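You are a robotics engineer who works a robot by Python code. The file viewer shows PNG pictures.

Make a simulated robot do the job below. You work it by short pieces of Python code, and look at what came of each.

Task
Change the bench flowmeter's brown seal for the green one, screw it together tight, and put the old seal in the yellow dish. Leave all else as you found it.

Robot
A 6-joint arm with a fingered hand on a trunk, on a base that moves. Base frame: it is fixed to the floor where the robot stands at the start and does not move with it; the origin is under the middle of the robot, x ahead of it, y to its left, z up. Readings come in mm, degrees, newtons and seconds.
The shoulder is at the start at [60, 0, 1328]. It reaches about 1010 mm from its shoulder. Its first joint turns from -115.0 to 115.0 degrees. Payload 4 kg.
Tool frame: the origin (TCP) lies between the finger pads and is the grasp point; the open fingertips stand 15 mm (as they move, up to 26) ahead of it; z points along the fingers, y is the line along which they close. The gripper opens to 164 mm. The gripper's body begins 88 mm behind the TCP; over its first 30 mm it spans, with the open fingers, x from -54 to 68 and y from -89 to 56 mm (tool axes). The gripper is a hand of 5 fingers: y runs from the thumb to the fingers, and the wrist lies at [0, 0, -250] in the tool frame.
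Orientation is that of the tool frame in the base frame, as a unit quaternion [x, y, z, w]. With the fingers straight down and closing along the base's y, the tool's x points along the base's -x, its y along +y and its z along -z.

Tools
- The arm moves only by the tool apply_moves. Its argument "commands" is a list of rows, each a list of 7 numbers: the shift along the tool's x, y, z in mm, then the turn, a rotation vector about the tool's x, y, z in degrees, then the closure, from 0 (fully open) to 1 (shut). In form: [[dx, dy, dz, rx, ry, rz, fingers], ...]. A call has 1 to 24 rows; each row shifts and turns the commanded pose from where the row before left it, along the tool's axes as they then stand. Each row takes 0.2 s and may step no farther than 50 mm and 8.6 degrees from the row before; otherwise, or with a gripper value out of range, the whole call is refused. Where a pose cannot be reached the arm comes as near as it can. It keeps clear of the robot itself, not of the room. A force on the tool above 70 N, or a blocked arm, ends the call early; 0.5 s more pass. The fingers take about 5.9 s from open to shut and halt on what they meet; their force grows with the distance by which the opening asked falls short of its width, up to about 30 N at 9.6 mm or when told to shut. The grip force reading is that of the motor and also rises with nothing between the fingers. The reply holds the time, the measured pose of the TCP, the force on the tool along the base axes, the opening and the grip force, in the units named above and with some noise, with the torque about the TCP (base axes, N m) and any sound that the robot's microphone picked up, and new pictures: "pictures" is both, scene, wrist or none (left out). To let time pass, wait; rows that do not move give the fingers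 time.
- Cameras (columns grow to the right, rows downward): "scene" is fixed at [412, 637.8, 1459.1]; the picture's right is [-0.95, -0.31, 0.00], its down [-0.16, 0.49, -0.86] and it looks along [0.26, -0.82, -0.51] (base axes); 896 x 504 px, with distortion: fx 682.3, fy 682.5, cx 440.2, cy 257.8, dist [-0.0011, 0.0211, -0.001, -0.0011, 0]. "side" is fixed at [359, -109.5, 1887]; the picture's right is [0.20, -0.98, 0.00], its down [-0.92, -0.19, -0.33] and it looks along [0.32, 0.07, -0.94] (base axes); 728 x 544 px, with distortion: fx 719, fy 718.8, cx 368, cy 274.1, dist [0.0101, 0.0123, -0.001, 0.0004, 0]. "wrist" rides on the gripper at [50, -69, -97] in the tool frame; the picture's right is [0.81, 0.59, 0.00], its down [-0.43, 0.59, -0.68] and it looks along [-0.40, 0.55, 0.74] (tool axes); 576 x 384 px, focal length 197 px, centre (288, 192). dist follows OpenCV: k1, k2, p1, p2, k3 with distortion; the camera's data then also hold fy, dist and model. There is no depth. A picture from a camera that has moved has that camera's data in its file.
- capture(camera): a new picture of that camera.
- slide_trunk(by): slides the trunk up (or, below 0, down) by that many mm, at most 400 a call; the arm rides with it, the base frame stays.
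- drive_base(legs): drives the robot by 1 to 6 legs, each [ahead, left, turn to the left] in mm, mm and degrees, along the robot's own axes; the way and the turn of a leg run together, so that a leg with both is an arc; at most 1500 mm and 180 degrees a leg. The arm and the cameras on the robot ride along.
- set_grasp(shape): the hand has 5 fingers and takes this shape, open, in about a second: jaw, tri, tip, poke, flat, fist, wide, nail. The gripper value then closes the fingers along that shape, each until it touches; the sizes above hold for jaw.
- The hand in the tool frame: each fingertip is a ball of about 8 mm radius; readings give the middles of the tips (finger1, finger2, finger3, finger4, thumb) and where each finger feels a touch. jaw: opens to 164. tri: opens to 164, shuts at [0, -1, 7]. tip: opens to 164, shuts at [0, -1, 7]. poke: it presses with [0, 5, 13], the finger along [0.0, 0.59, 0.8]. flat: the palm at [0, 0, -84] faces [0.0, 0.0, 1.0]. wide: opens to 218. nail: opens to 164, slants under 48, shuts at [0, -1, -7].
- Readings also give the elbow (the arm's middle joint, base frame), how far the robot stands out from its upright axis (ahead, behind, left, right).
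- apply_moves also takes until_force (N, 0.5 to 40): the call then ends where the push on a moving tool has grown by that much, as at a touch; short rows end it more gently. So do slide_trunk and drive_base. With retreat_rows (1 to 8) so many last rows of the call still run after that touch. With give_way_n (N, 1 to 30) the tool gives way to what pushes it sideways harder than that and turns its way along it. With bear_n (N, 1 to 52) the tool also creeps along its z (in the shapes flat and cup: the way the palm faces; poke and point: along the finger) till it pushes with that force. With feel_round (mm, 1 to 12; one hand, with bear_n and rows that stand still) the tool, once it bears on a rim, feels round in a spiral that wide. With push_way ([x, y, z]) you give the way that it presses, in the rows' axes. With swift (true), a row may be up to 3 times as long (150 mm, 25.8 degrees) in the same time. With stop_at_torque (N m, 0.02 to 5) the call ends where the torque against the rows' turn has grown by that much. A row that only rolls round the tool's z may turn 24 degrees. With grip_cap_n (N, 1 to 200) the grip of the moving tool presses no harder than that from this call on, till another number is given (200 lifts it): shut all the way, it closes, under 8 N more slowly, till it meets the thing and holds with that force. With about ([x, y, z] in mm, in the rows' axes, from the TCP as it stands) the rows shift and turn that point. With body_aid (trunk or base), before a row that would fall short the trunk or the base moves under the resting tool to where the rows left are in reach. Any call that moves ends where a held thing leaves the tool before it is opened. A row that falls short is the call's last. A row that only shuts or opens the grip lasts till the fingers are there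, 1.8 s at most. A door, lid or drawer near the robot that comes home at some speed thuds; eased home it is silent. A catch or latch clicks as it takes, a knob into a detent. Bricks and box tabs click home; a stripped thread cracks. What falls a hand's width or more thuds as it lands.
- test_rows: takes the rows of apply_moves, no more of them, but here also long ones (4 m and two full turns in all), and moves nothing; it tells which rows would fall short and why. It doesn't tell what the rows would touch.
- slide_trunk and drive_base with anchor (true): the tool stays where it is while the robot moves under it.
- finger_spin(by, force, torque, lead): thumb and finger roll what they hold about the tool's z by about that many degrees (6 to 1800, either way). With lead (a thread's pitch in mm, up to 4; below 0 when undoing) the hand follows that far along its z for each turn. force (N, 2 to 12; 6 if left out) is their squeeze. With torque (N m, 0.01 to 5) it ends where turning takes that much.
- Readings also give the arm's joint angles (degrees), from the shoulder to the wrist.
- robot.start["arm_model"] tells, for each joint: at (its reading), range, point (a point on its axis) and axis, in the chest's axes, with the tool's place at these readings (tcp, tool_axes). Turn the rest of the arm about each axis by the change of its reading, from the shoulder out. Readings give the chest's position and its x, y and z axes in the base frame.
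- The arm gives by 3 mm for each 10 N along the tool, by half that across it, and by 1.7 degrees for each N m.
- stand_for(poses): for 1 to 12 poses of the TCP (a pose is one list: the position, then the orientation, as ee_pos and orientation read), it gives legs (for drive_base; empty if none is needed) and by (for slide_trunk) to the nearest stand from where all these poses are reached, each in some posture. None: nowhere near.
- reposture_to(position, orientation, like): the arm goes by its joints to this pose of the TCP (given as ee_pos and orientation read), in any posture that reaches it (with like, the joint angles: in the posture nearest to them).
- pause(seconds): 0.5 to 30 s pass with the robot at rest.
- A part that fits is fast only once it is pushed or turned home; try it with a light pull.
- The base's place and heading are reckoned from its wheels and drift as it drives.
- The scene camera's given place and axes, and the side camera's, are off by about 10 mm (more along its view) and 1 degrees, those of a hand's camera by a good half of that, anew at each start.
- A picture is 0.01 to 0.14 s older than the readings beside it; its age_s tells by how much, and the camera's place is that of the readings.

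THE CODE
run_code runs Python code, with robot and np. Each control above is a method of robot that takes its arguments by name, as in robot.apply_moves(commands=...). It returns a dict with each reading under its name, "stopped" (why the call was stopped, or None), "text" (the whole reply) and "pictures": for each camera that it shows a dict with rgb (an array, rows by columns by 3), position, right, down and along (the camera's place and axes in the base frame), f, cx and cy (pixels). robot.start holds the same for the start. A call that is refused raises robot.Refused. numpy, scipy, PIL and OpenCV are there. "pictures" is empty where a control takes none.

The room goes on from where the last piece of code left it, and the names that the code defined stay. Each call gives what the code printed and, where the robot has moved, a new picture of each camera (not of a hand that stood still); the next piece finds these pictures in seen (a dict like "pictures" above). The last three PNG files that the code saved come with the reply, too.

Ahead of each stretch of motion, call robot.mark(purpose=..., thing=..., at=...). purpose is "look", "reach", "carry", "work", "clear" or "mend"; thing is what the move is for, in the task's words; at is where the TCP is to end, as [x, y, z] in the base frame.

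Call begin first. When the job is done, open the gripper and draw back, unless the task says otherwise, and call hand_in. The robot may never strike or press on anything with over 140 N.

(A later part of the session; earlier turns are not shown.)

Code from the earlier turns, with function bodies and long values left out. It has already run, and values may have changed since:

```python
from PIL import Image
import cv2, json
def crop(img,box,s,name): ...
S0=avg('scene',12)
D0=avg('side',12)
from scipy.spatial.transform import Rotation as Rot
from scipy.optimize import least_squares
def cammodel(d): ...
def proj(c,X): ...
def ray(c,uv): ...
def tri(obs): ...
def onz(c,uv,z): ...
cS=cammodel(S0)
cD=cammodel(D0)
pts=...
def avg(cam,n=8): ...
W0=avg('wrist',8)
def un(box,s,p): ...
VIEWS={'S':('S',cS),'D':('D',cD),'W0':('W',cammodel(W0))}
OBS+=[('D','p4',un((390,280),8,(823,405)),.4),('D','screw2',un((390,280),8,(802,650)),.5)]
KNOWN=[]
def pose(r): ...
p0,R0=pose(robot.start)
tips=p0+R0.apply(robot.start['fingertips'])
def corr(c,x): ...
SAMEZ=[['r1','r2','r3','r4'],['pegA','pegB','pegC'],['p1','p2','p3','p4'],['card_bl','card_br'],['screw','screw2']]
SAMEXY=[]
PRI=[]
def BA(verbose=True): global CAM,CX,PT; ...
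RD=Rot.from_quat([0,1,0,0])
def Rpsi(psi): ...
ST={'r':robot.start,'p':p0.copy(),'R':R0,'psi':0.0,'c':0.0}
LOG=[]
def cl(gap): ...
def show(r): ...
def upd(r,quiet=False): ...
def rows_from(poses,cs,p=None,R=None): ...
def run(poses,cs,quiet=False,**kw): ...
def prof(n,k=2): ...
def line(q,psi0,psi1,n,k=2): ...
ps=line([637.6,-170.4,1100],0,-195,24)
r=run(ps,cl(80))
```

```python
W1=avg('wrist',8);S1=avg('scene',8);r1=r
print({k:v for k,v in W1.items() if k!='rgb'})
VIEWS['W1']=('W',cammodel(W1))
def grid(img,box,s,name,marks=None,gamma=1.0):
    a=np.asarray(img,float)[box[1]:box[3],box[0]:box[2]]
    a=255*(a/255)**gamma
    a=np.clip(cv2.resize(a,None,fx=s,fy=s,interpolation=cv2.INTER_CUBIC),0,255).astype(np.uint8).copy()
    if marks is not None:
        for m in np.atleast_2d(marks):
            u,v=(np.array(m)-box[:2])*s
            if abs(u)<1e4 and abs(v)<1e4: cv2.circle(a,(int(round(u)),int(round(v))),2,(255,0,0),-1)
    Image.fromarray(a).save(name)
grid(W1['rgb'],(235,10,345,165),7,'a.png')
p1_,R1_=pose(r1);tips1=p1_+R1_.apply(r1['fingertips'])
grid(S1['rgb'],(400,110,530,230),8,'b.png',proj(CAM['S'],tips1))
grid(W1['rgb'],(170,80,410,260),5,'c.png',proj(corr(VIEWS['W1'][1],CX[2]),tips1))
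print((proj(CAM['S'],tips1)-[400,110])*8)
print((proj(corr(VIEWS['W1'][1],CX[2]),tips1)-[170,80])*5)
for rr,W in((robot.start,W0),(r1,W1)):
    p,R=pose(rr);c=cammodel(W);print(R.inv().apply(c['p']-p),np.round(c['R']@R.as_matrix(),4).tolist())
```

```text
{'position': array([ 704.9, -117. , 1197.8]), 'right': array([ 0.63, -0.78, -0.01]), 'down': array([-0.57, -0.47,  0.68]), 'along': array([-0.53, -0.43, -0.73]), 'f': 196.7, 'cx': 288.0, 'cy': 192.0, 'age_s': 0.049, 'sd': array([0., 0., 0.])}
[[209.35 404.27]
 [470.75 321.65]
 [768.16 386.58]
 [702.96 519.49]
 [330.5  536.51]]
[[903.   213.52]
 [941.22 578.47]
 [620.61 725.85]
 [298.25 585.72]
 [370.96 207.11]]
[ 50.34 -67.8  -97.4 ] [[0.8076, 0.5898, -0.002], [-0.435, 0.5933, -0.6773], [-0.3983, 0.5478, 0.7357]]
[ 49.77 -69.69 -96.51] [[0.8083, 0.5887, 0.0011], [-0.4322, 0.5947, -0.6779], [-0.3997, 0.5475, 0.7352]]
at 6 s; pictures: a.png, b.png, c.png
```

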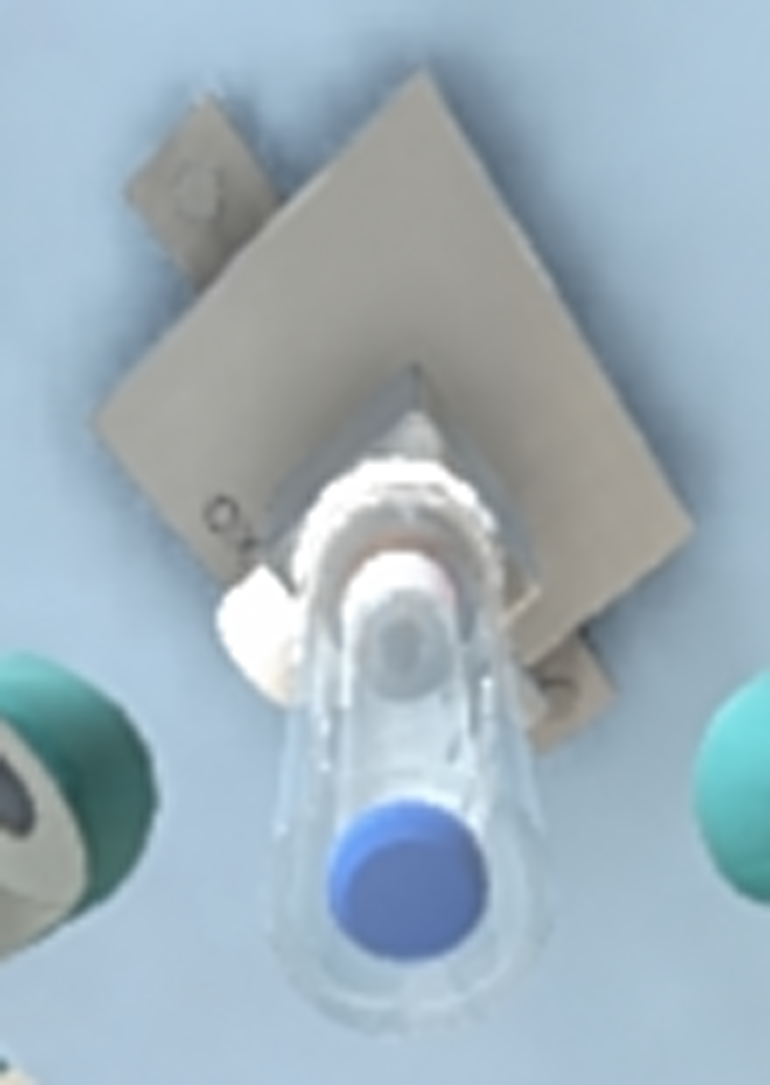

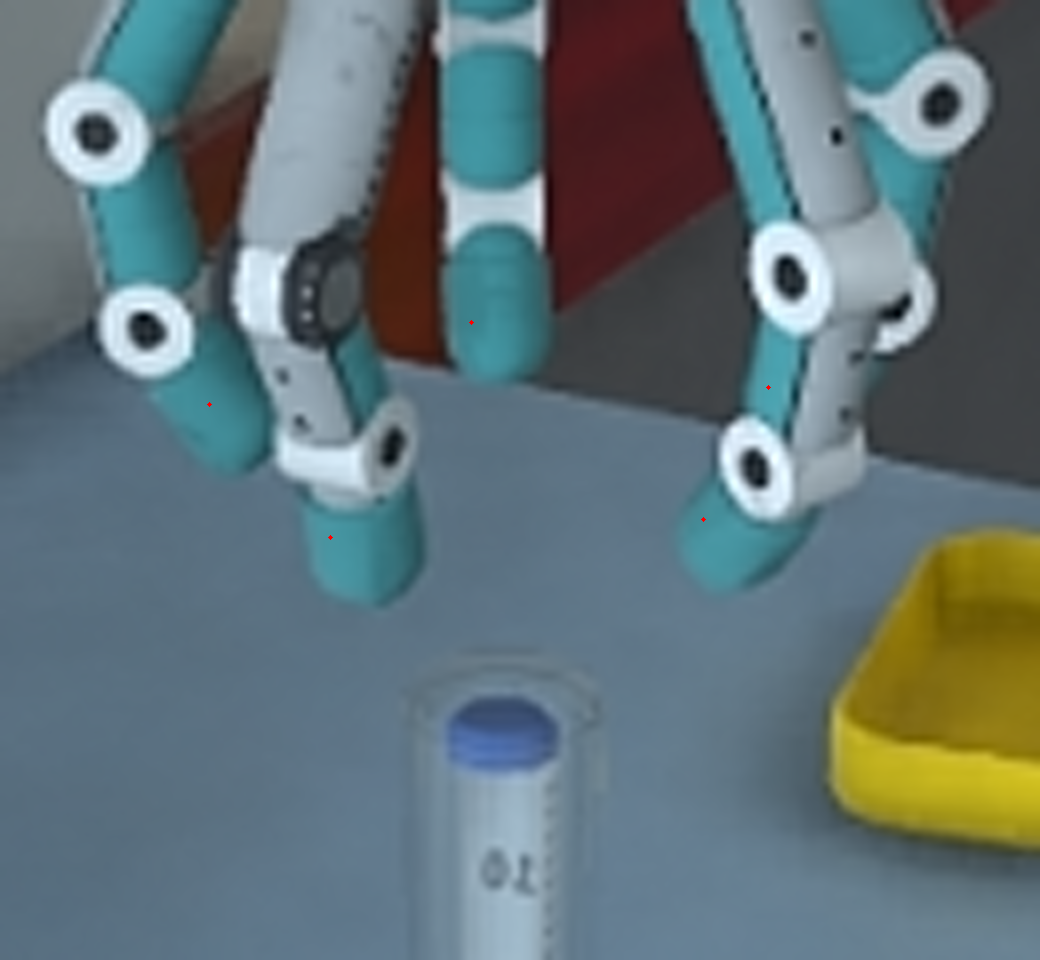

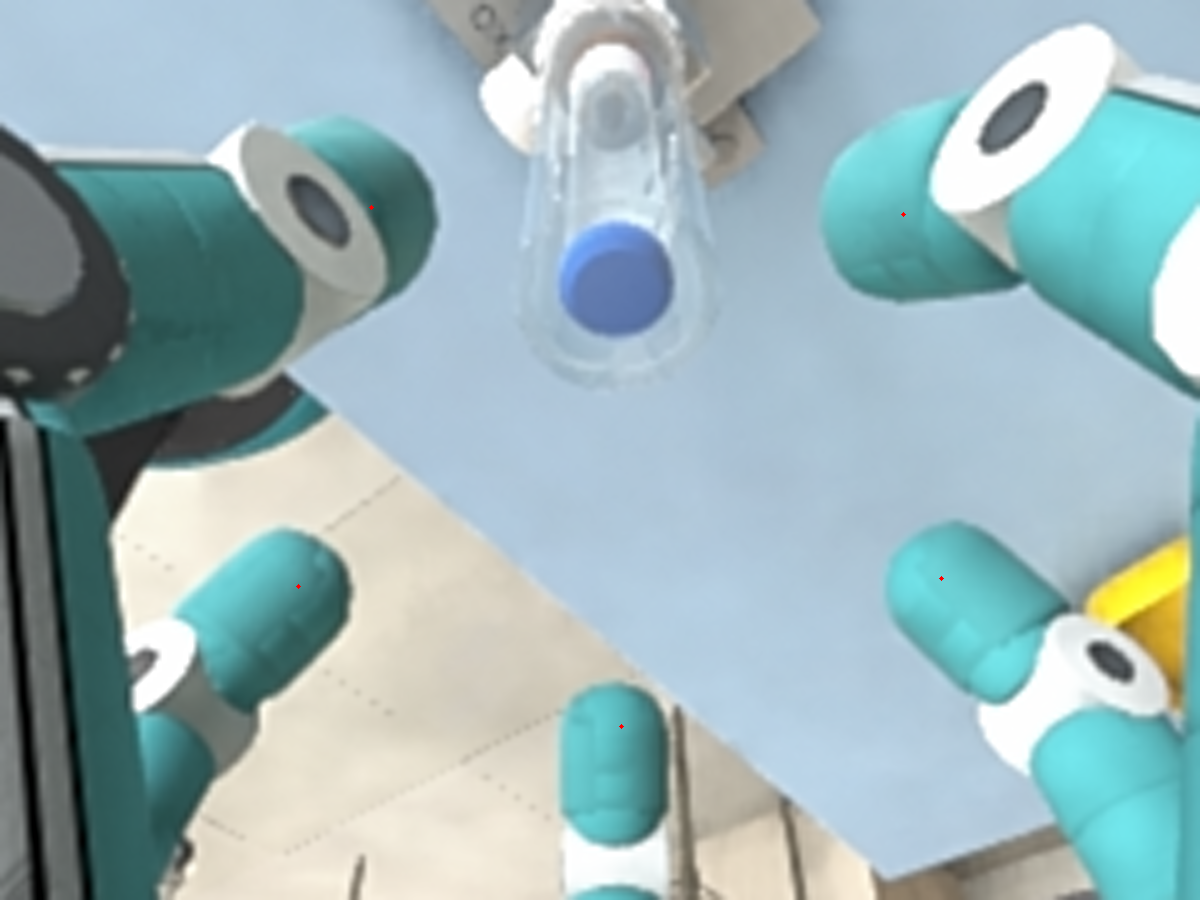

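```python
ca,sa=np.cos(np.radians(36)),np.sin(np.radians(36));ce=0.7355;se=np.sqrt(1-ce*ce)
WR=np.array([[ca,sa,0],[-sa*ce,ca*ce,-se],[-sa*se,ca*se,ce]]);WP=np.array([85*sa,-85*ca,-97.])
def tcp_from(W):
    c=cammodel(W);R=Rot.from_matrix(c['R'].T@WR);return c['p']-R.apply(WP),R
def tilt(R): 
    return np.degrees(R.apply([0,0,1])[:2]), np.degrees((R*RD.inv()).as_euler('zyx')[0])
for W in (W0,W1):
    p,R=tcp_from(W);print(p,tilt(R))
for k,p in dict(blue=(409,897),p1=(423,72),p2=(93,424),p4=(694,528),screw=(198,193)).items():
    OBS.append(('W1',k,un((235,10),7,p),.3))
def symtips(r):
    t=np.array(r['fingertips']);a=np.radians([-18,54,126,198,270]);rad=t[:,0]*np.cos(a)+t[:,1]*np.sin(a)
    return np.c_[rad*np.cos(a),rad*np.sin(a),np.full(5,t[:,2].mean())]
p,R=tcp_from(W1);tips1=p+R.apply(symtips(r1))
for i,uv in {0:(226,426),1:(496,336),3:(727,546),4:(367,558)}.items(): KNOWN.append(('S',tips1[i],un((400,110),8,uv),.7))
for i,uv in {0:(893,213),1:(944,576),2:(614,732),3:(293,583),4:(362,208)}.items(): KNOWN.append(('W1',tips1[i],un((170,80),5,uv),1.2))
BA()
```

```text
[ 281.62 -390.47 1138.17] (array([-0.1 ,  0.05]), np.float64(-0.025634599174543776))
[ 638.49 -170.33 1100.95] (array([-0.27,  0.17]), np.float64(165.1137808868055))
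cost 27.644679050468568 85
[[ 4.06  1.79 16.15  0.26  0.42 -0.92]
 [ 1.9  -2.32  1.02 -0.72  0.55 -0.38]
 [-3.31 -1.53  4.35  0.6   0.41 -0.2 ]]
[[3.31 3.5  2.86 0.22 0.21 0.09]
 [3.58 3.55 3.04 0.19 0.21 0.18]
 [0.55 0.47 0.91 0.09 0.09 0.18]]
blue [ 641.34 -167.75 1044.42] [0.42 0.5  0.7 ]
card_bl [922.35 224.08 853.76] [2.11 2.08 2.22]
card_br [ 832.06 -184.35  853.71] [1.82 1.98 2.24]
card_tr [ 976.6  -217.23 1115.58] [2.17 1.96 2.08]
green [650.56  45.52 869.38] [0.84 0.99 1.26]
p1 [ 695.5  -129.09  859.88] [0.66 0.78 1.18]
p2 [ 609.07 -110.81  859.87] [0.55 0.63 1.16]
p3 [ 588.68 -206.54  859.88] [0.63 0.77 1.17]
p4 [ 674.94 -224.3   859.88] [0.61 0.8  1.17]
pegA [668.02 142.52 873.02] [1.06 1.21 1.17]
pegB [655.52  84.55 873.08] [0.92 1.09 1.17]
pegC [642.78  26.34 873.06] [0.82 0.97 1.16]
r1 [702.66 164.35 860.78] [1.1  1.31 1.19]
r2 [645.34 176.3  860.77] [1.15 1.23 1.19]
r3 [607.96   3.48 860.7 ] [0.81 0.89 1.18]
r4 [665.01  -8.68 860.76] [0.77 0.95 1.18]
screw [ 654.95 -106.55  858.93] [0.6  0.73 1.32]
screw2 [ 628.81 -227.26  858.88] [0.93 0.93 1.35]
big S card_br [ 0.02 -2.1 ]
big W0 screw2 [-0.09  1.01]
bigK S [ 197.96 -419.07 1131.  ] [-2.06 -0.08]
bigK W1 [ 601.24 -200.57 1093.72] [ 0.74 -1.84]
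at 6 s; pictures: none, as the robot has not moved
```

```python
AX=np.array([641.6,-167.7])
def circ(xy,z,rad,n=36):
    a=np.linspace(0,2*np.pi,n,endpoint=False);return np.c_[xy[0]+rad*np.cos(a),xy[1]+rad*np.sin(a),np.full(n,z)]
cs=np.vstack([circ(AX,z,rad,20) for z,rad in[(1052,16),(1044.4,9),(953,10),(938,10),(926,19.5),(915,19.5)]])
grid(S0['rgb'],(435,185,495,315),9,'a.png',proj(CAM['S'],cs))
grid(S0['rgb'],(440,245,485,295),20,'b.png')
grid(W1['rgb'],(262,60,322,165),10,'c.png',proj(CAM['W1'],cs))
```

```text
at 6 s; pictures: a.png, b.png, c.png
```

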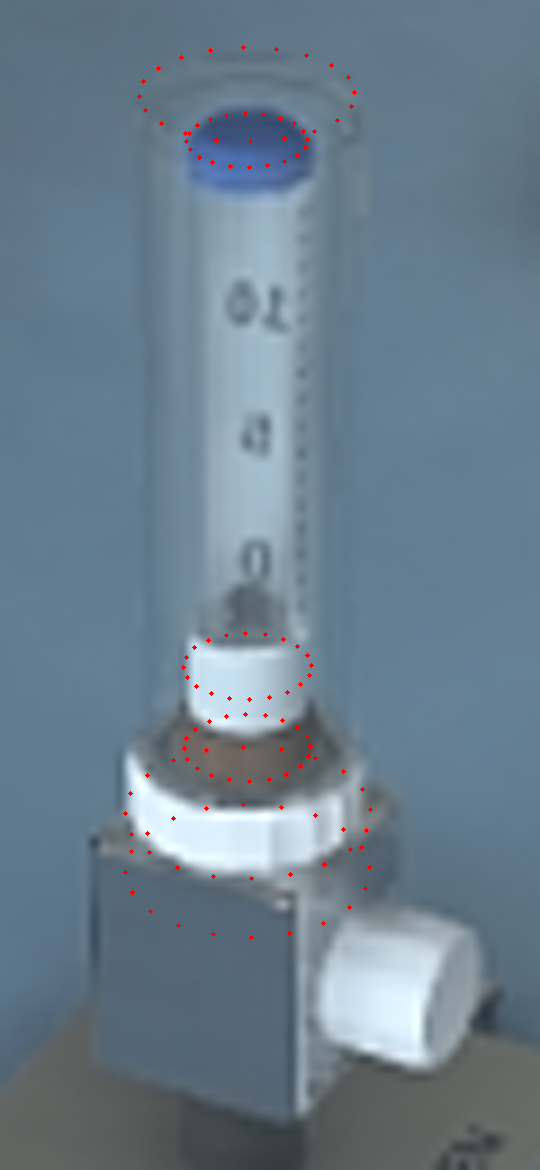

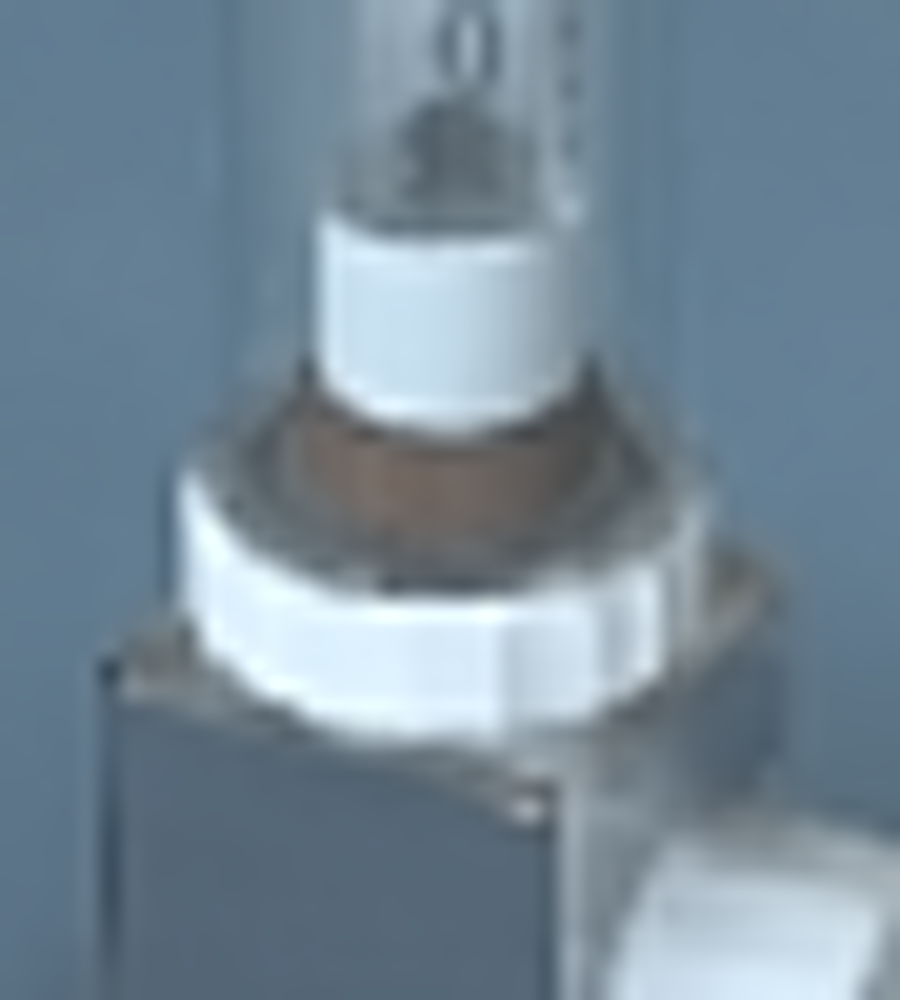

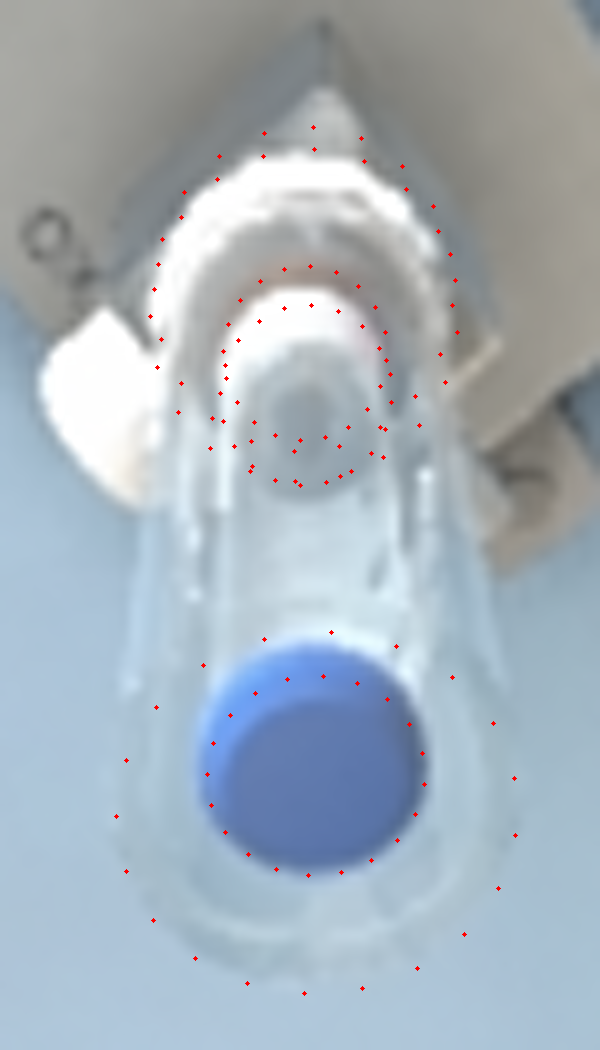

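```python
def true():
    return tcp_from(robot.capture(camera='wrist')['pictures']['wrist'])
def sync():
    ST['p'],ST['R']=true()
def where():
    p,R=true();print('true',p,tilt(R),'cmd',ST['p'],tilt(ST['R']))
sync()
robot.mark(purpose='reach',thing="flowmeter's clear cover",at=[*AX,1015])
r=run(line([*AX,1015],-195,-272,12),cl(42));where()
W2=avg('wrist',6);r2=r;VIEWS['W2']=('W',cammodel(W2))
def wcam(W): return corr(cammodel(W),CX[2])
cs=np.vstack([circ(AX,z,rad,20) for z,rad in[(1050,16),(1044.4,9),(947,10),(926,19)]])
grid(W2['rgb'],(215,20,365,260),5,'a.png',proj(wcam(W2),cs))
```

```text
t: 8.8
ee_pos: [640.0, -167.4, 1016.9]
orientation: [-0.693, 0.721, -0.003, 0.001]
wrist_force: [0.1, -0.2, -0.7]
torque: [0.0, 0.02, 0.02]
finger_gap: 42.4
grasp_force: 0.0
shape: jaw
fingertips: [[28.0, -9.1, 6.2], [16.6, 23.3, 5.9], [-17.0, 23.4, 5.7], [-27.9, -9.0, 6.2], [0.2, -29.1, 6.6]]
joint angles: [16.1, 48.8, 0.0, 87.1, -0.2, 43.7, 166.3]
elbow: [342.9, -81.4, 1529.4]
joints allow a turn about the tool's z of: [0.0, -340.0]
trunk travel left (down, up): [-856.0, 134.0]
robot x, y, heading: [0.3, 1.4, 0.1]
stands out: [734.0, 308.0, 308.0, 308.0]
chest position: [1.8, 0.5, 1327.3]
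chest axes: [[1.0, 0.0, -0.0019], [0.0, 1.0, -0.0001], [0.0019, 0.0001, 1.0]]
true [ 641.49 -167.67 1017.06] (array([ 0.21, -0.22]), np.float64(87.76680255476742)) cmd [ 641.6 -167.7 1015. ] (array([0., 0.]), np.float64(87.99999999999997))
at 9 s; pictures: scene, wrist, side, a.png
```

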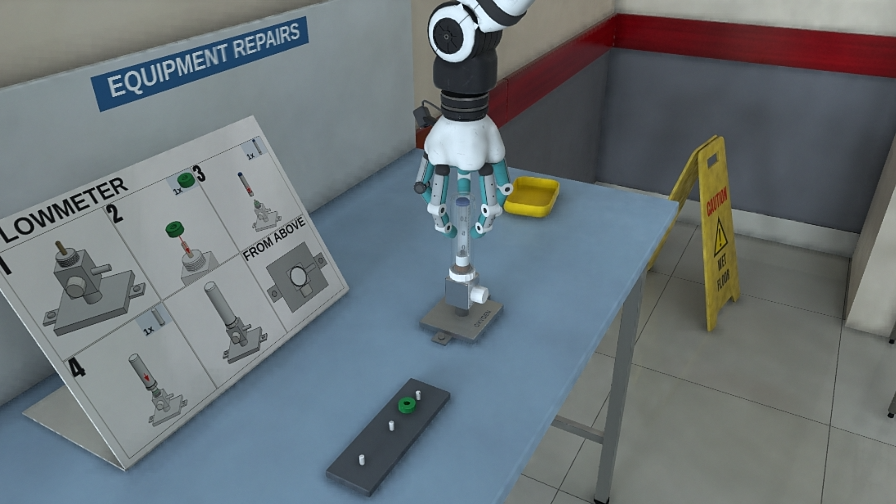

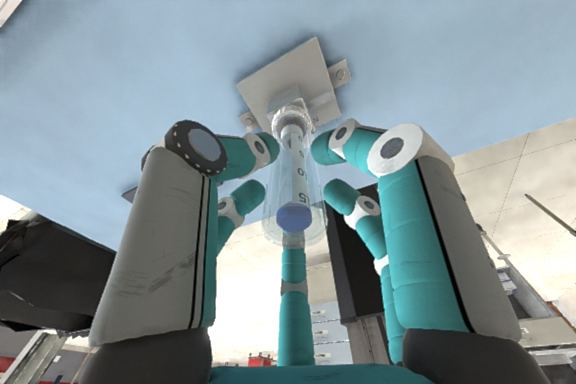

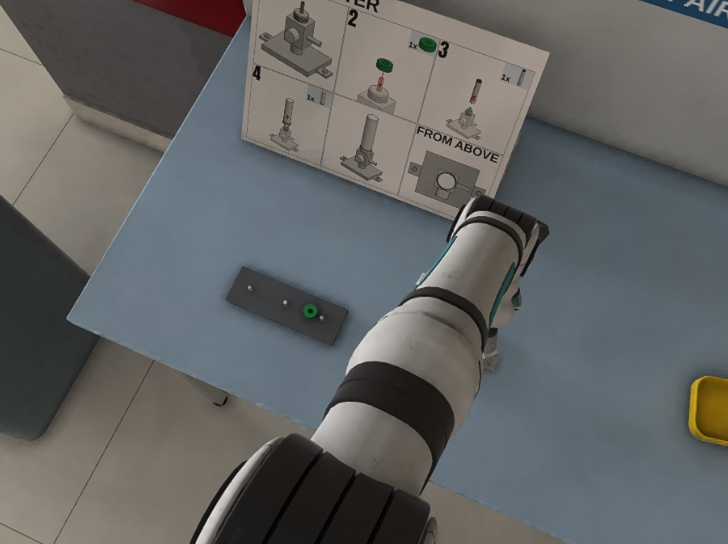

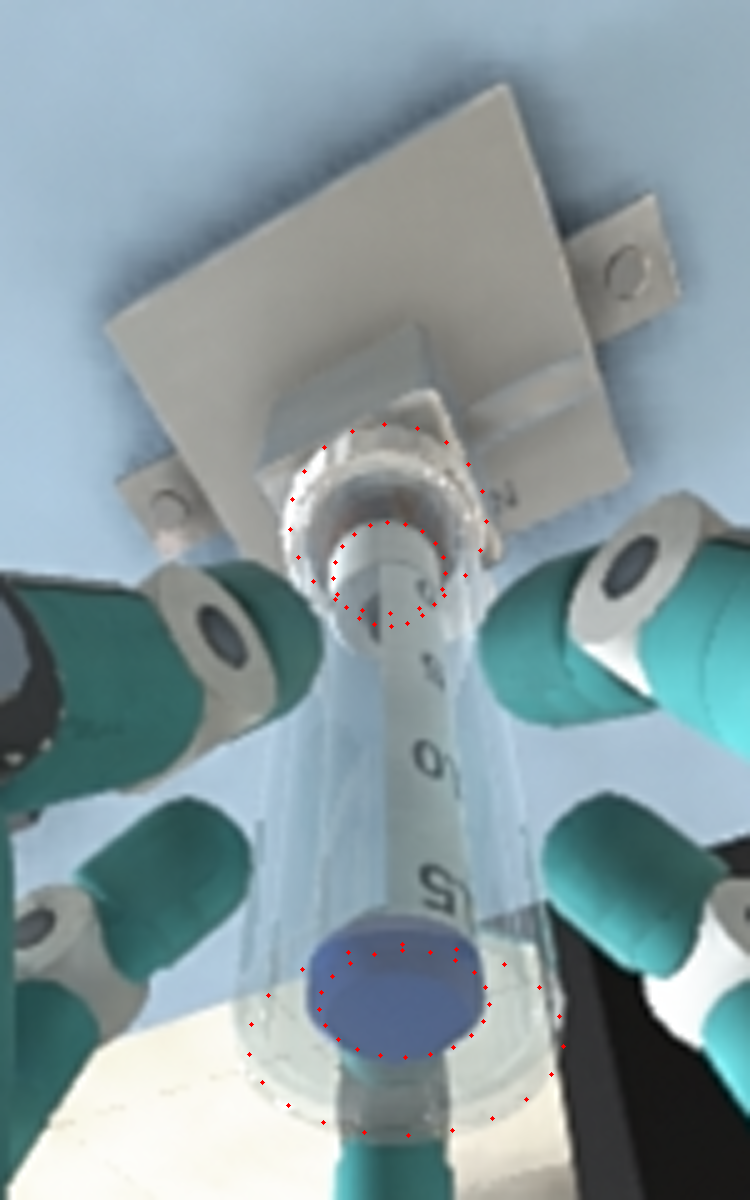

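```python
for k,p in dict(blue=(397,1005),p1=(106,328),p4=(506,84),p3=(632,478),screw=(171,509),screw2=(627,274)).items():
    OBS.append(('W2',k,un((215,20),5,p),.3))
p,R=tcp_from(W2);tips2=p+R.apply(symtips(r2))
for i,uv in {0:(556,640),1:(604,855),3:(190,858),4:(247,636)}.items(): KNOWN.append(('W2',tips2[i],un((215,20),5,uv),1.2))
BA()
```

```text
cost 40.90424631360975 105
[[ 2.99  1.71 16.58  0.26  0.36 -0.92]
 [ 0.66 -4.89  0.64 -0.58  0.46 -0.43]
 [-2.66 -1.47  4.66  0.59  0.51 -0.21]]
[[3.06 3.38 2.49 0.22 0.19 0.09]
 [3.25 3.2  2.88 0.18 0.18 0.16]
 [0.36 0.34 0.57 0.08 0.07 0.1 ]]
blue [ 641.83 -167.81 1044.47] [0.25 0.3  0.45]
card_bl [922.8  223.37 853.41] [1.82 1.81 2.06]
card_br [ 832.16 -185.04  853.36] [1.63 1.79 2.07]
card_tr [ 976.87 -217.73 1115.43] [2.04 1.76 2.  ]
green [650.81  45.22 869.29] [0.73 0.83 1.13]
p1 [ 695.38 -129.11  860.16] [0.33 0.41 0.93]
p2 [ 609.14 -111.05  860.08] [0.4  0.42 0.92]
p3 [ 588.45 -206.75  860.11] [0.39 0.34 0.92]
p4 [ 674.91 -224.96  860.09] [0.34 0.31 0.93]
pegA [668.34 142.2  872.94] [0.94 1.04 1.02]
pegB [655.8   84.26 873.  ] [0.81 0.93 1.02]
pegC [643.    26.06 872.98] [0.71 0.83 1.01]
r1 [702.98 163.98 860.68] [0.96 1.12 1.03]
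r2 [645.69 175.99 860.67] [1.04 1.05 1.03]
r3 [608.17   3.21 860.61] [0.72 0.74 1.02]
r4 [665.2   -9.02 860.66] [0.64 0.78 1.02]
screw [ 655.25 -107.34  857.67] [0.34 0.45 1.05]
screw2 [ 629.13 -227.94  857.62] [0.4  0.35 1.06]
big S card_br [ 0.03 -2.08]
bigK S [ 197.96 -419.07 1131.  ] [-2.11  0.03]
bigK S [ 687.08 -167.66 1093.41] [ 1.07 -0.23]
bigK W1 [ 655.4  -214.2  1093.42] [-2.    0.17]
bigK W1 [ 601.24 -200.57 1093.72] [ 0.29 -1.83]
bigK W1 [ 650.96 -123.24 1093.72] [-2.59  0.3 ]
bigK W2 [ 617.73 -183.59 1010.91] [-2.38 -0.29]
bigK W2 [ 670.59 -168.83 1011.05] [-0.02  2.37]
at 9 s; pictures: none, as the robot has not moved
```

```python
AX=np.array([641.9,-167.9])
robot.mark(purpose='reach',thing="flowmeter's clear cover",at=[*AX,1017])
q=np.array([642.0,-167.9,1015])
r=run([(q,Rpsi(-272))]*3,1.0);where()
```

```text
t: 10.7
ee_pos: [640.9, -166.7, 1016.6]
orientation: [-0.694, 0.72, -0.003, 0.001]
wrist_force: [0.8, 1.3, -0.1]
mean force: [1.03, 0.74, -0.15]
torque: [-0.02, -0.06, 0.03]
finger_gap: 29.7
grasp_force: 30.4
shape: jaw
fingertips: [[20.6, -5.3, 6.3], [11.9, 17.0, 5.1], [-11.4, 16.7, 6.5], [-19.9, -7.0, 5.2], [-0.9, -21.9, 5.7]]
touch: [[15.7, -5.0, 5.8], [8.9, 12.3, 5.8], [-9.9, 13.4, 6.0], [-16.3, -5.1, 6.3], [-0.5, -17.3, 5.9]]
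joint angles: [16.1, 48.9, 0.0, 87.1, -0.2, 43.6, 166.2]
elbow: [342.9, -81.4, 1529.4]
joints allow a turn about the tool's z of: [0.0, -340.0]
trunk travel left (down, up): [-856.0, 134.0]
robot x, y, heading: [0.3, 1.4, 0.1]
stands out: [735.0, 308.0, 308.0, 308.0]
chest position: [3.3, 1.2, 1328.0]
chest axes: [[1.0, 0.0, -0.0024], [0.0, 1.0, -0.0001], [0.0024, 0.0001, 1.0]]
true [ 641.62 -168.27 1015.42] (array([ 0.26, -0.3 ]), np.float64(87.82132054747125)) cmd [ 642.  -167.9 1015. ] (array([0., 0.]), np.float64(87.99999999999997))
at 11 s; pictures: scene, wrist, side
```

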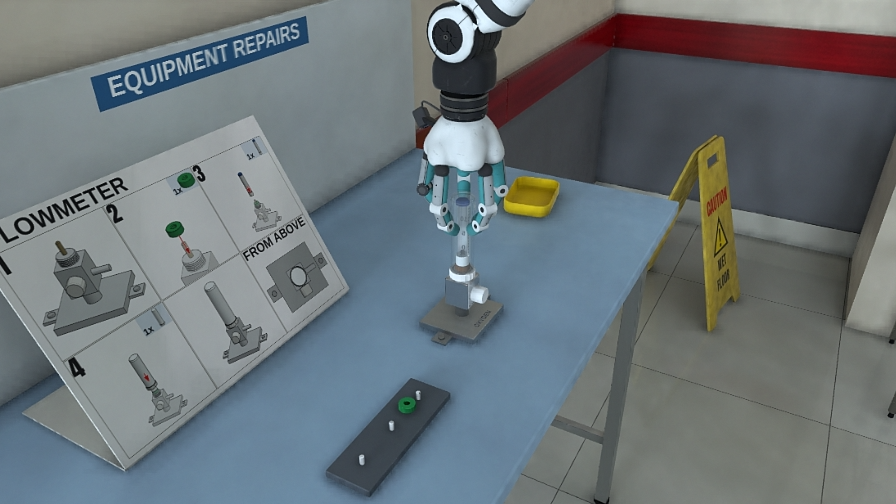

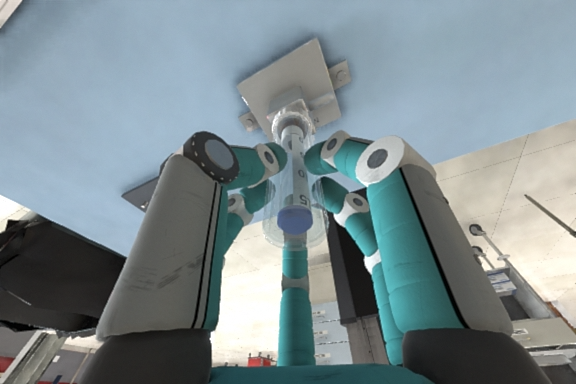

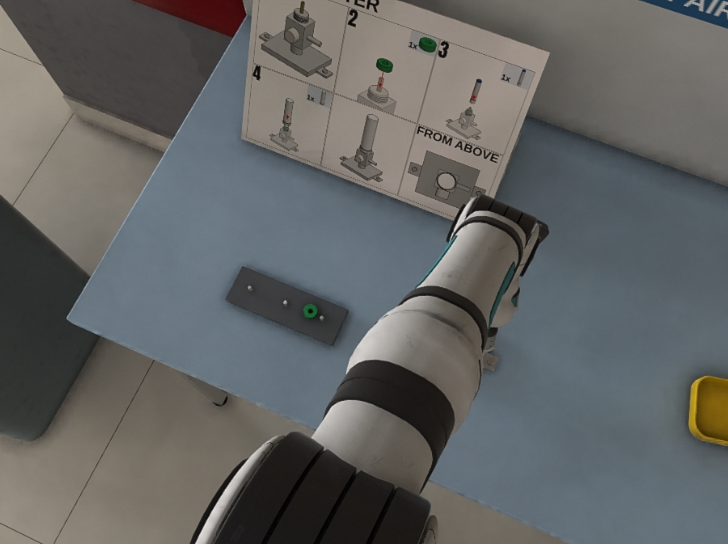

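```python
ST['p']=ST['p']+[-0.7,0.2,1.4]
ST['R']=Rot.from_rotvec(np.radians([-0.22,-0.26,0]))*ST['R'];print(tilt(ST['R']))
ZC=ST['p'][2]
def brief(r):
    print({k:r.get(k) for k in('t','stopped','ee_pos','wrist_force','mean force','torque','finger_gap','grasp_force') if r.get(k) is not None},'j6',r['joint angles'][-1])
    known=('t:','ee_pos','orientation','wrist_force','mean force','torque','finger_gap','grasp_force','shape','fingertips','touch','joint','elbow','trunk','robot x','stands','chest')
    for l in r['text'].splitlines():
        if not l.startswith(known): print('  >>',l)
robot.mark(purpose='work',thing="flowmeter's clear cover",at=[*AX,ZC])
r=run(line([641.7,-167.8,ZC],-272,-266,2),1.0,quiet=True,stop_at_torque=1.5);brief(r);where()
if not r['stopped']:
    r=run(line([641.7,-167.8,ZC+0.3],-266,-226,5,1),1.0,quiet=True,stop_at_torque=1.2);brief(r);where()
W3=avg('wrist',4)
grid(W3['rgb'],(215,20,365,260),5,'a.png')
```

```text
(array([ 0.26, -0.22]), np.float64(87.99950083216427))
{'t': 12.0, 'ee_pos': [641.3, -167.2, 1016.6], 'wrist_force': [1.1, -1.1, 0.2], 'torque': [0.03, -0.07, -0.33], 'finger_gap': 29.4, 'grasp_force': 29.9} j6 160.3
true [ 642.39 -169.02 1015.84] (array([0.17, 0.06]), np.float64(93.26164472611278)) cmd [ 641.7 -167.8 1016.4] (array([0., 0.]), np.float64(94.0))
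{'t': 13.4, 'ee_pos': [641.1, -166.4, 1017.1], 'wrist_force': [-0.1, -0.3, -2.5], 'torque': [-0.04, -0.07, 0.02], 'finger_gap': 29.3, 'grasp_force': 29.9} j6 120.4
true [ 642.95 -168.21 1017.48] (array([ 0.11, -0.22]), np.float64(133.66101365237287)) cmd [ 641.7 -167.8 1016.7] (array([0., 0.]), np.float64(133.99999999999997))
at 13 s; pictures: scene, wrist, side, a.png
```

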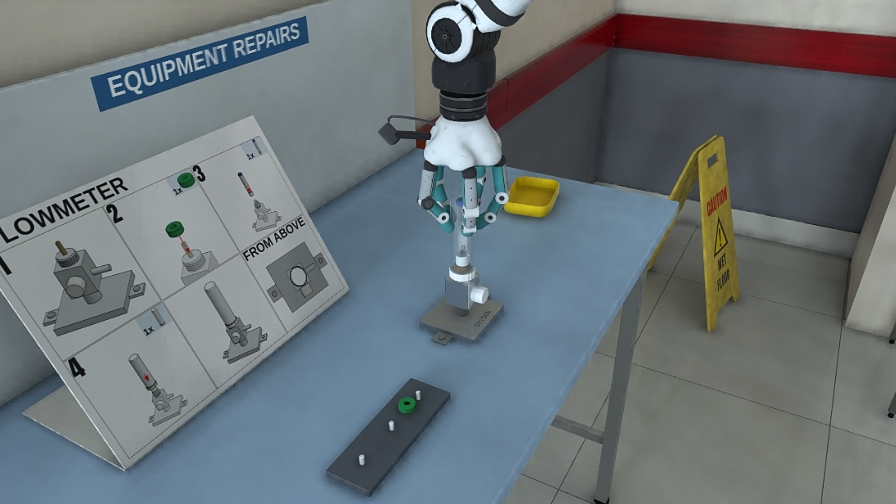

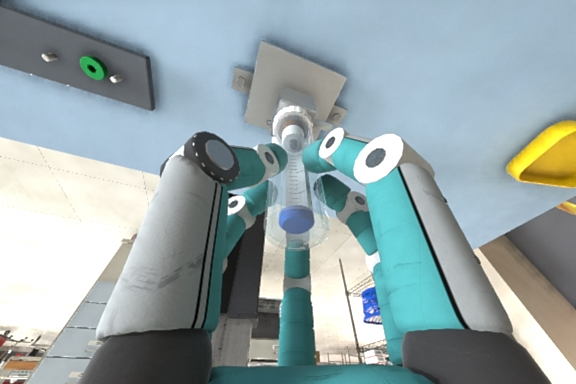

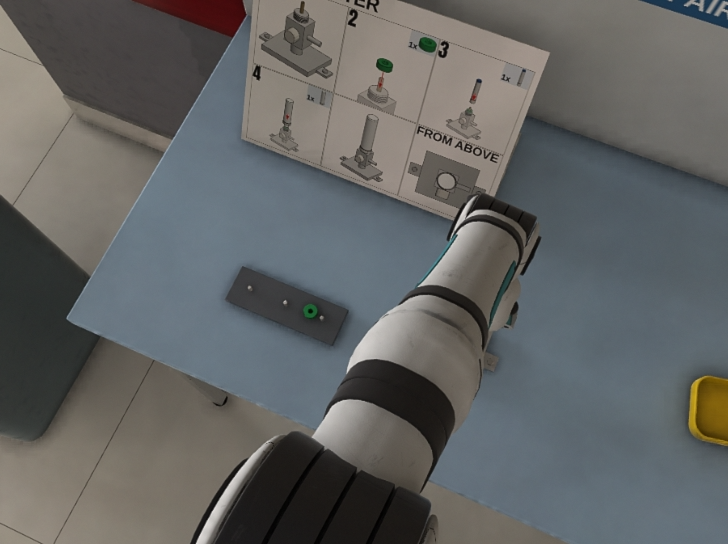

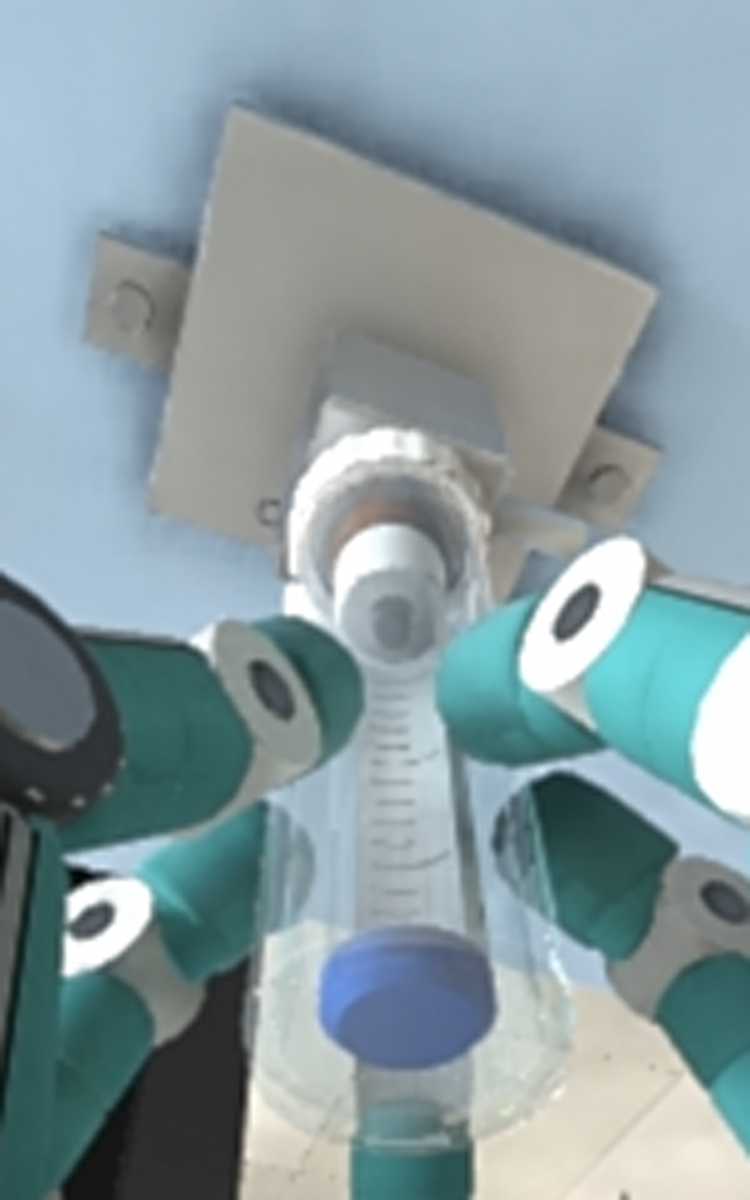

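```python
_rf=rows_from
def rows_from(*a,**k): return [[round(x,4)+0.0 for x in row] for row in _rf(*a,**k)]
WV={'W3':(W3,ST['p'].copy(),ST['R'],r)}
def snap(name,n=4):
    W=avg('wrist',n);WV[name]=(W,ST['p'].copy(),ST['R'],ST['r']);return W
def turn(psi0,psi1,dz,c,step=22,**kw):
    sg=np.sign(psi1-psi0);q=ST['p']+[0,0,dz];ps=[(q,Rpsi(psi0+8*sg))]
    n=int(np.ceil((abs(psi1-psi0)-8)/step))
    ps+=[(q,Rpsi(a)) for a in np.linspace(psi0+8*sg,psi1,n+1)[1:]]
    return run(ps,c,quiet=True,**kw)
psi=-226
for i in range(3):
    r=turn(psi,psi+95,0.8,1.0,stop_at_torque=0.8);psi+=95;brief(r);where();snap('W%d'%(4+i))
    if r['stopped'] or np.linalg.norm(r['wrist_force'])>9: break
print(psi)
Image.fromarray(np.vstack([np.hstack([WV[k][0]['rgb'] for k in ks if k in WV]) for ks in(('W3','W4'),('W5','W6'))]).astype(np.uint8)).save('a.png')
S2=avg('scene',6);grid(S2['rgb'],(440,245,485,295),20,'b.png')
```

```text
{'t': 14.8, 'ee_pos': [642.0, -167.9, 1017.1], 'wrist_force': [1.0, -1.2, -1.4], 'torque': [-0.01, -0.02, 0.0], 'finger_gap': 29.3, 'grasp_force': 30.4} j6 25.0
true [ 642.45 -167.33 1015.88] (array([ 0.18, -0.09]), np.float64(-131.1903092527852)) cmd [ 641.7 -167.8 1017.5] (array([0., 0.]), np.float64(-131.0))
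{'t': 16.2, 'ee_pos': [641.3, -167.4, 1016.7], 'wrist_force': [0.3, 0.5, -2.6], 'torque': [-0.04, -0.05, 0.01], 'finger_gap': 29.2, 'grasp_force': 29.7} j6 -70.1
true [ 640.51 -167.45 1016.49] (array([-0.12,  0.12]), np.float64(-36.15223897275472)) cmd [ 641.7 -167.8 1018.3] (array([0., 0.]), np.float64(-36.0))
{'t': 17.6, 'ee_pos': [641.2, -167.1, 1017.5], 'wrist_force': [-0.1, -2.1, -2.9], 'torque': [-0.04, 0.01, -0.04], 'finger_gap': 29.2, 'grasp_force': 29.9} j6 -165.0
true [ 642.14 -168.17 1017.14] (array([-0.06,  0.15]), np.float64(58.59584029972899)) cmd [ 641.7 -167.8 1019.1] (array([0., 0.]), np.float64(59.00000000000001))
59
at 18 s; pictures: scene, wrist, side, a.png, b.png
```

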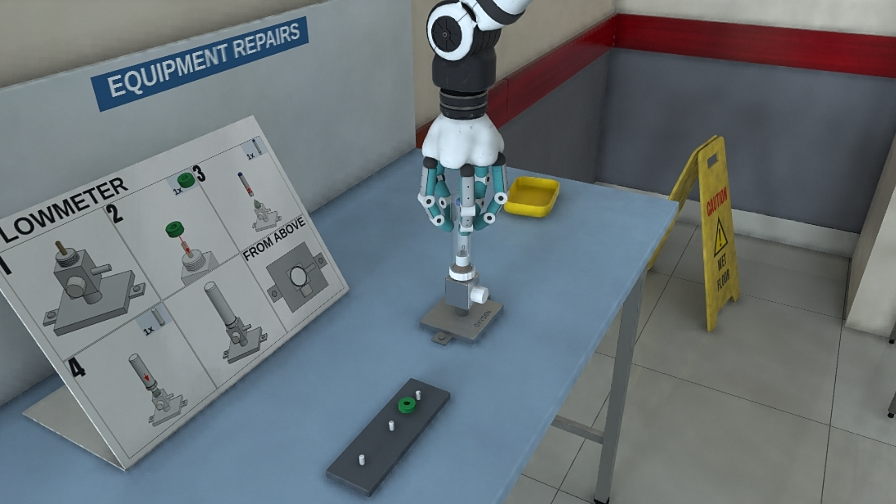

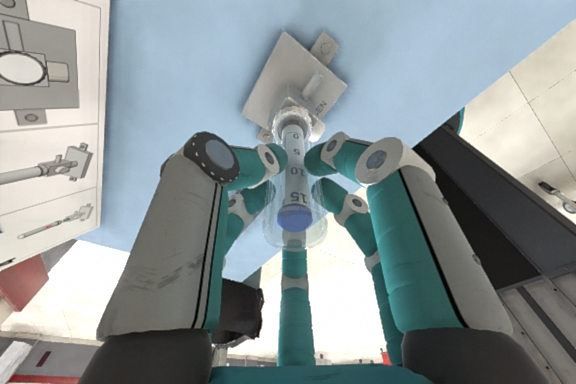

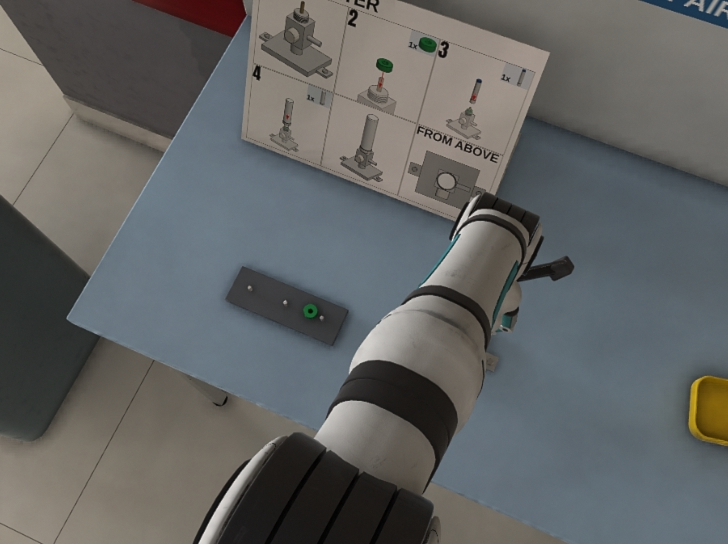

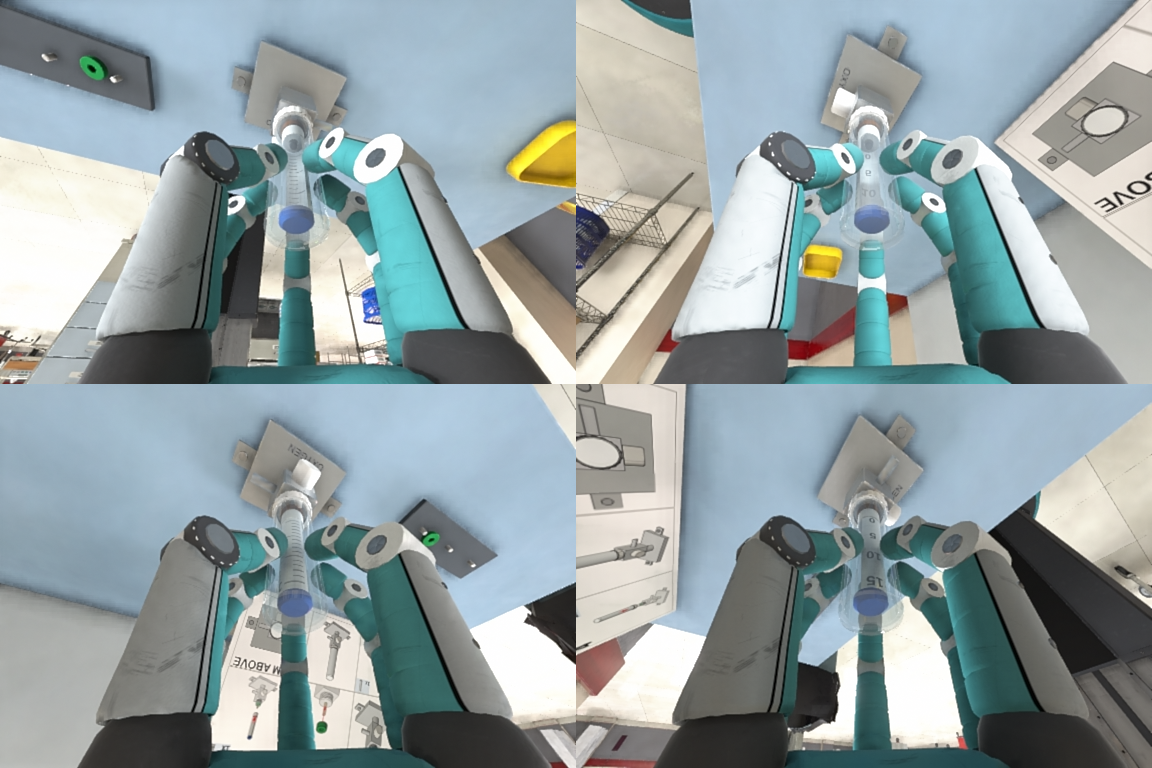

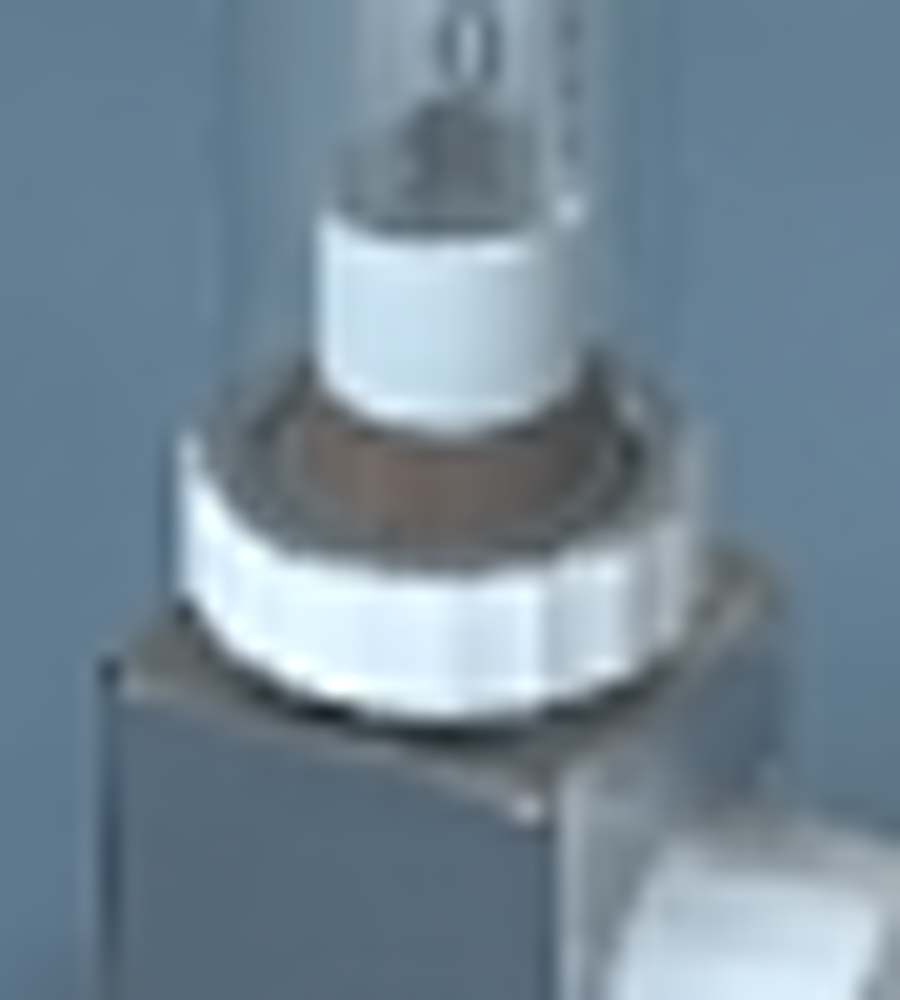

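```python
def rewind(psi0,psi1,dz=0,gap=39):
    q=ST['p'].copy();ps=[(q,Rpsi(psi0))];sg=np.sign(psi1-psi0)
    q=q+[0,0,dz];ps+=[(q,Rpsi(psi0+8*sg))]
    n=int(np.ceil((abs(psi1-psi0)-8)/23.5))
    ps+=[(q,Rpsi(a)) for a in np.linspace(psi0+8*sg,psi1,n+1)[1:]]
    cs=[cl(gap)]*len(ps);ps+=[ps[-1]]*2;cs+=[1.0]*2
    return run(ps,cs,quiet=True)
robot.mark(purpose='work',thing="flowmeter's clear cover",at=[*AX,1020])
r=rewind(59,-271);brief(r);where()
psi=-271;tot=331
for i in range(3):
    r=turn(psi,psi+110,0.6+(1.2 if i==0 else 0),1.0,stop_at_torque=0.8);psi+=110;tot+=110;brief(r);where();snap('W%d'%(7+i))
    if r['stopped'] or np.linalg.norm(r['wrist_force'])>9 or r['wrist_force'][2]>-1.2: break
print(psi,tot)
S2=avg('scene',6);grid(S2['rgb'],(440,245,485,295),20,'b.png')
```

```text
{'t': 23.2, 'ee_pos': [642.5, -165.6, 1019.0], 'wrist_force': [0.5, -0.9, 0.4], 'mean force': [0.04, -1.07, 0.83], 'torque': [-0.09, 0.02, -0.03], 'finger_gap': 30.0, 'grasp_force': 21.5} j6 165.3
true [ 642.86 -167.2  1020.72] (array([-0.28, -0.12]), np.float64(88.8764163393536)) cmd [ 641.7 -167.8 1019.1] (array([0., 0.]), np.float64(89.00000000000001))
{'t': 24.9, 'ee_pos': [641.5, -167.1, 1019.5], 'wrist_force': [-0.2, -1.8, -4.8], 'torque': [-0.02, -0.04, -0.05], 'finger_gap': 29.9, 'grasp_force': 29.9} j6 55.4
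true [ 641.79 -166.54 1020.46] (array([ 0.14, -0.08]), np.float64(-161.4215596934755)) cmd [ 641.7 -167.8 1020.9] (array([0., 0.]), np.float64(-161.0))
{'t': 26.6, 'ee_pos': [641.6, -167.3, 1019.3], 'wrist_force': [3.4, -3.6, -5.0], 'torque': [0.01, -0.01, -0.02], 'finger_gap': 29.9, 'grasp_force': 30.0} j6 -55.4
true [ 641.27 -168.79 1021.58] (array([0.04, 0.15]), np.float64(-51.198007397261016)) cmd [ 641.7 -167.8 1021.5] (array([0., 0.]), np.float64(-51.0))
{'t': 28.2, 'ee_pos': [642.1, -167.0, 1020.1], 'wrist_force': [2.5, -0.4, -5.9], 'torque': [0.0, 0.04, -0.07], 'finger_gap': 29.9, 'grasp_force': 30.5} j6 -165.0
true [ 642.75 -167.65 1021.15] (array([-0.21,  0.1 ]), np.float64(58.91575349775668)) cmd [ 641.7 -167.8 1022.1] (array([0., 0.]), np.float64(59.00000000000001))
59 661
at 28 s; pictures: scene, wrist, side, b.png
```

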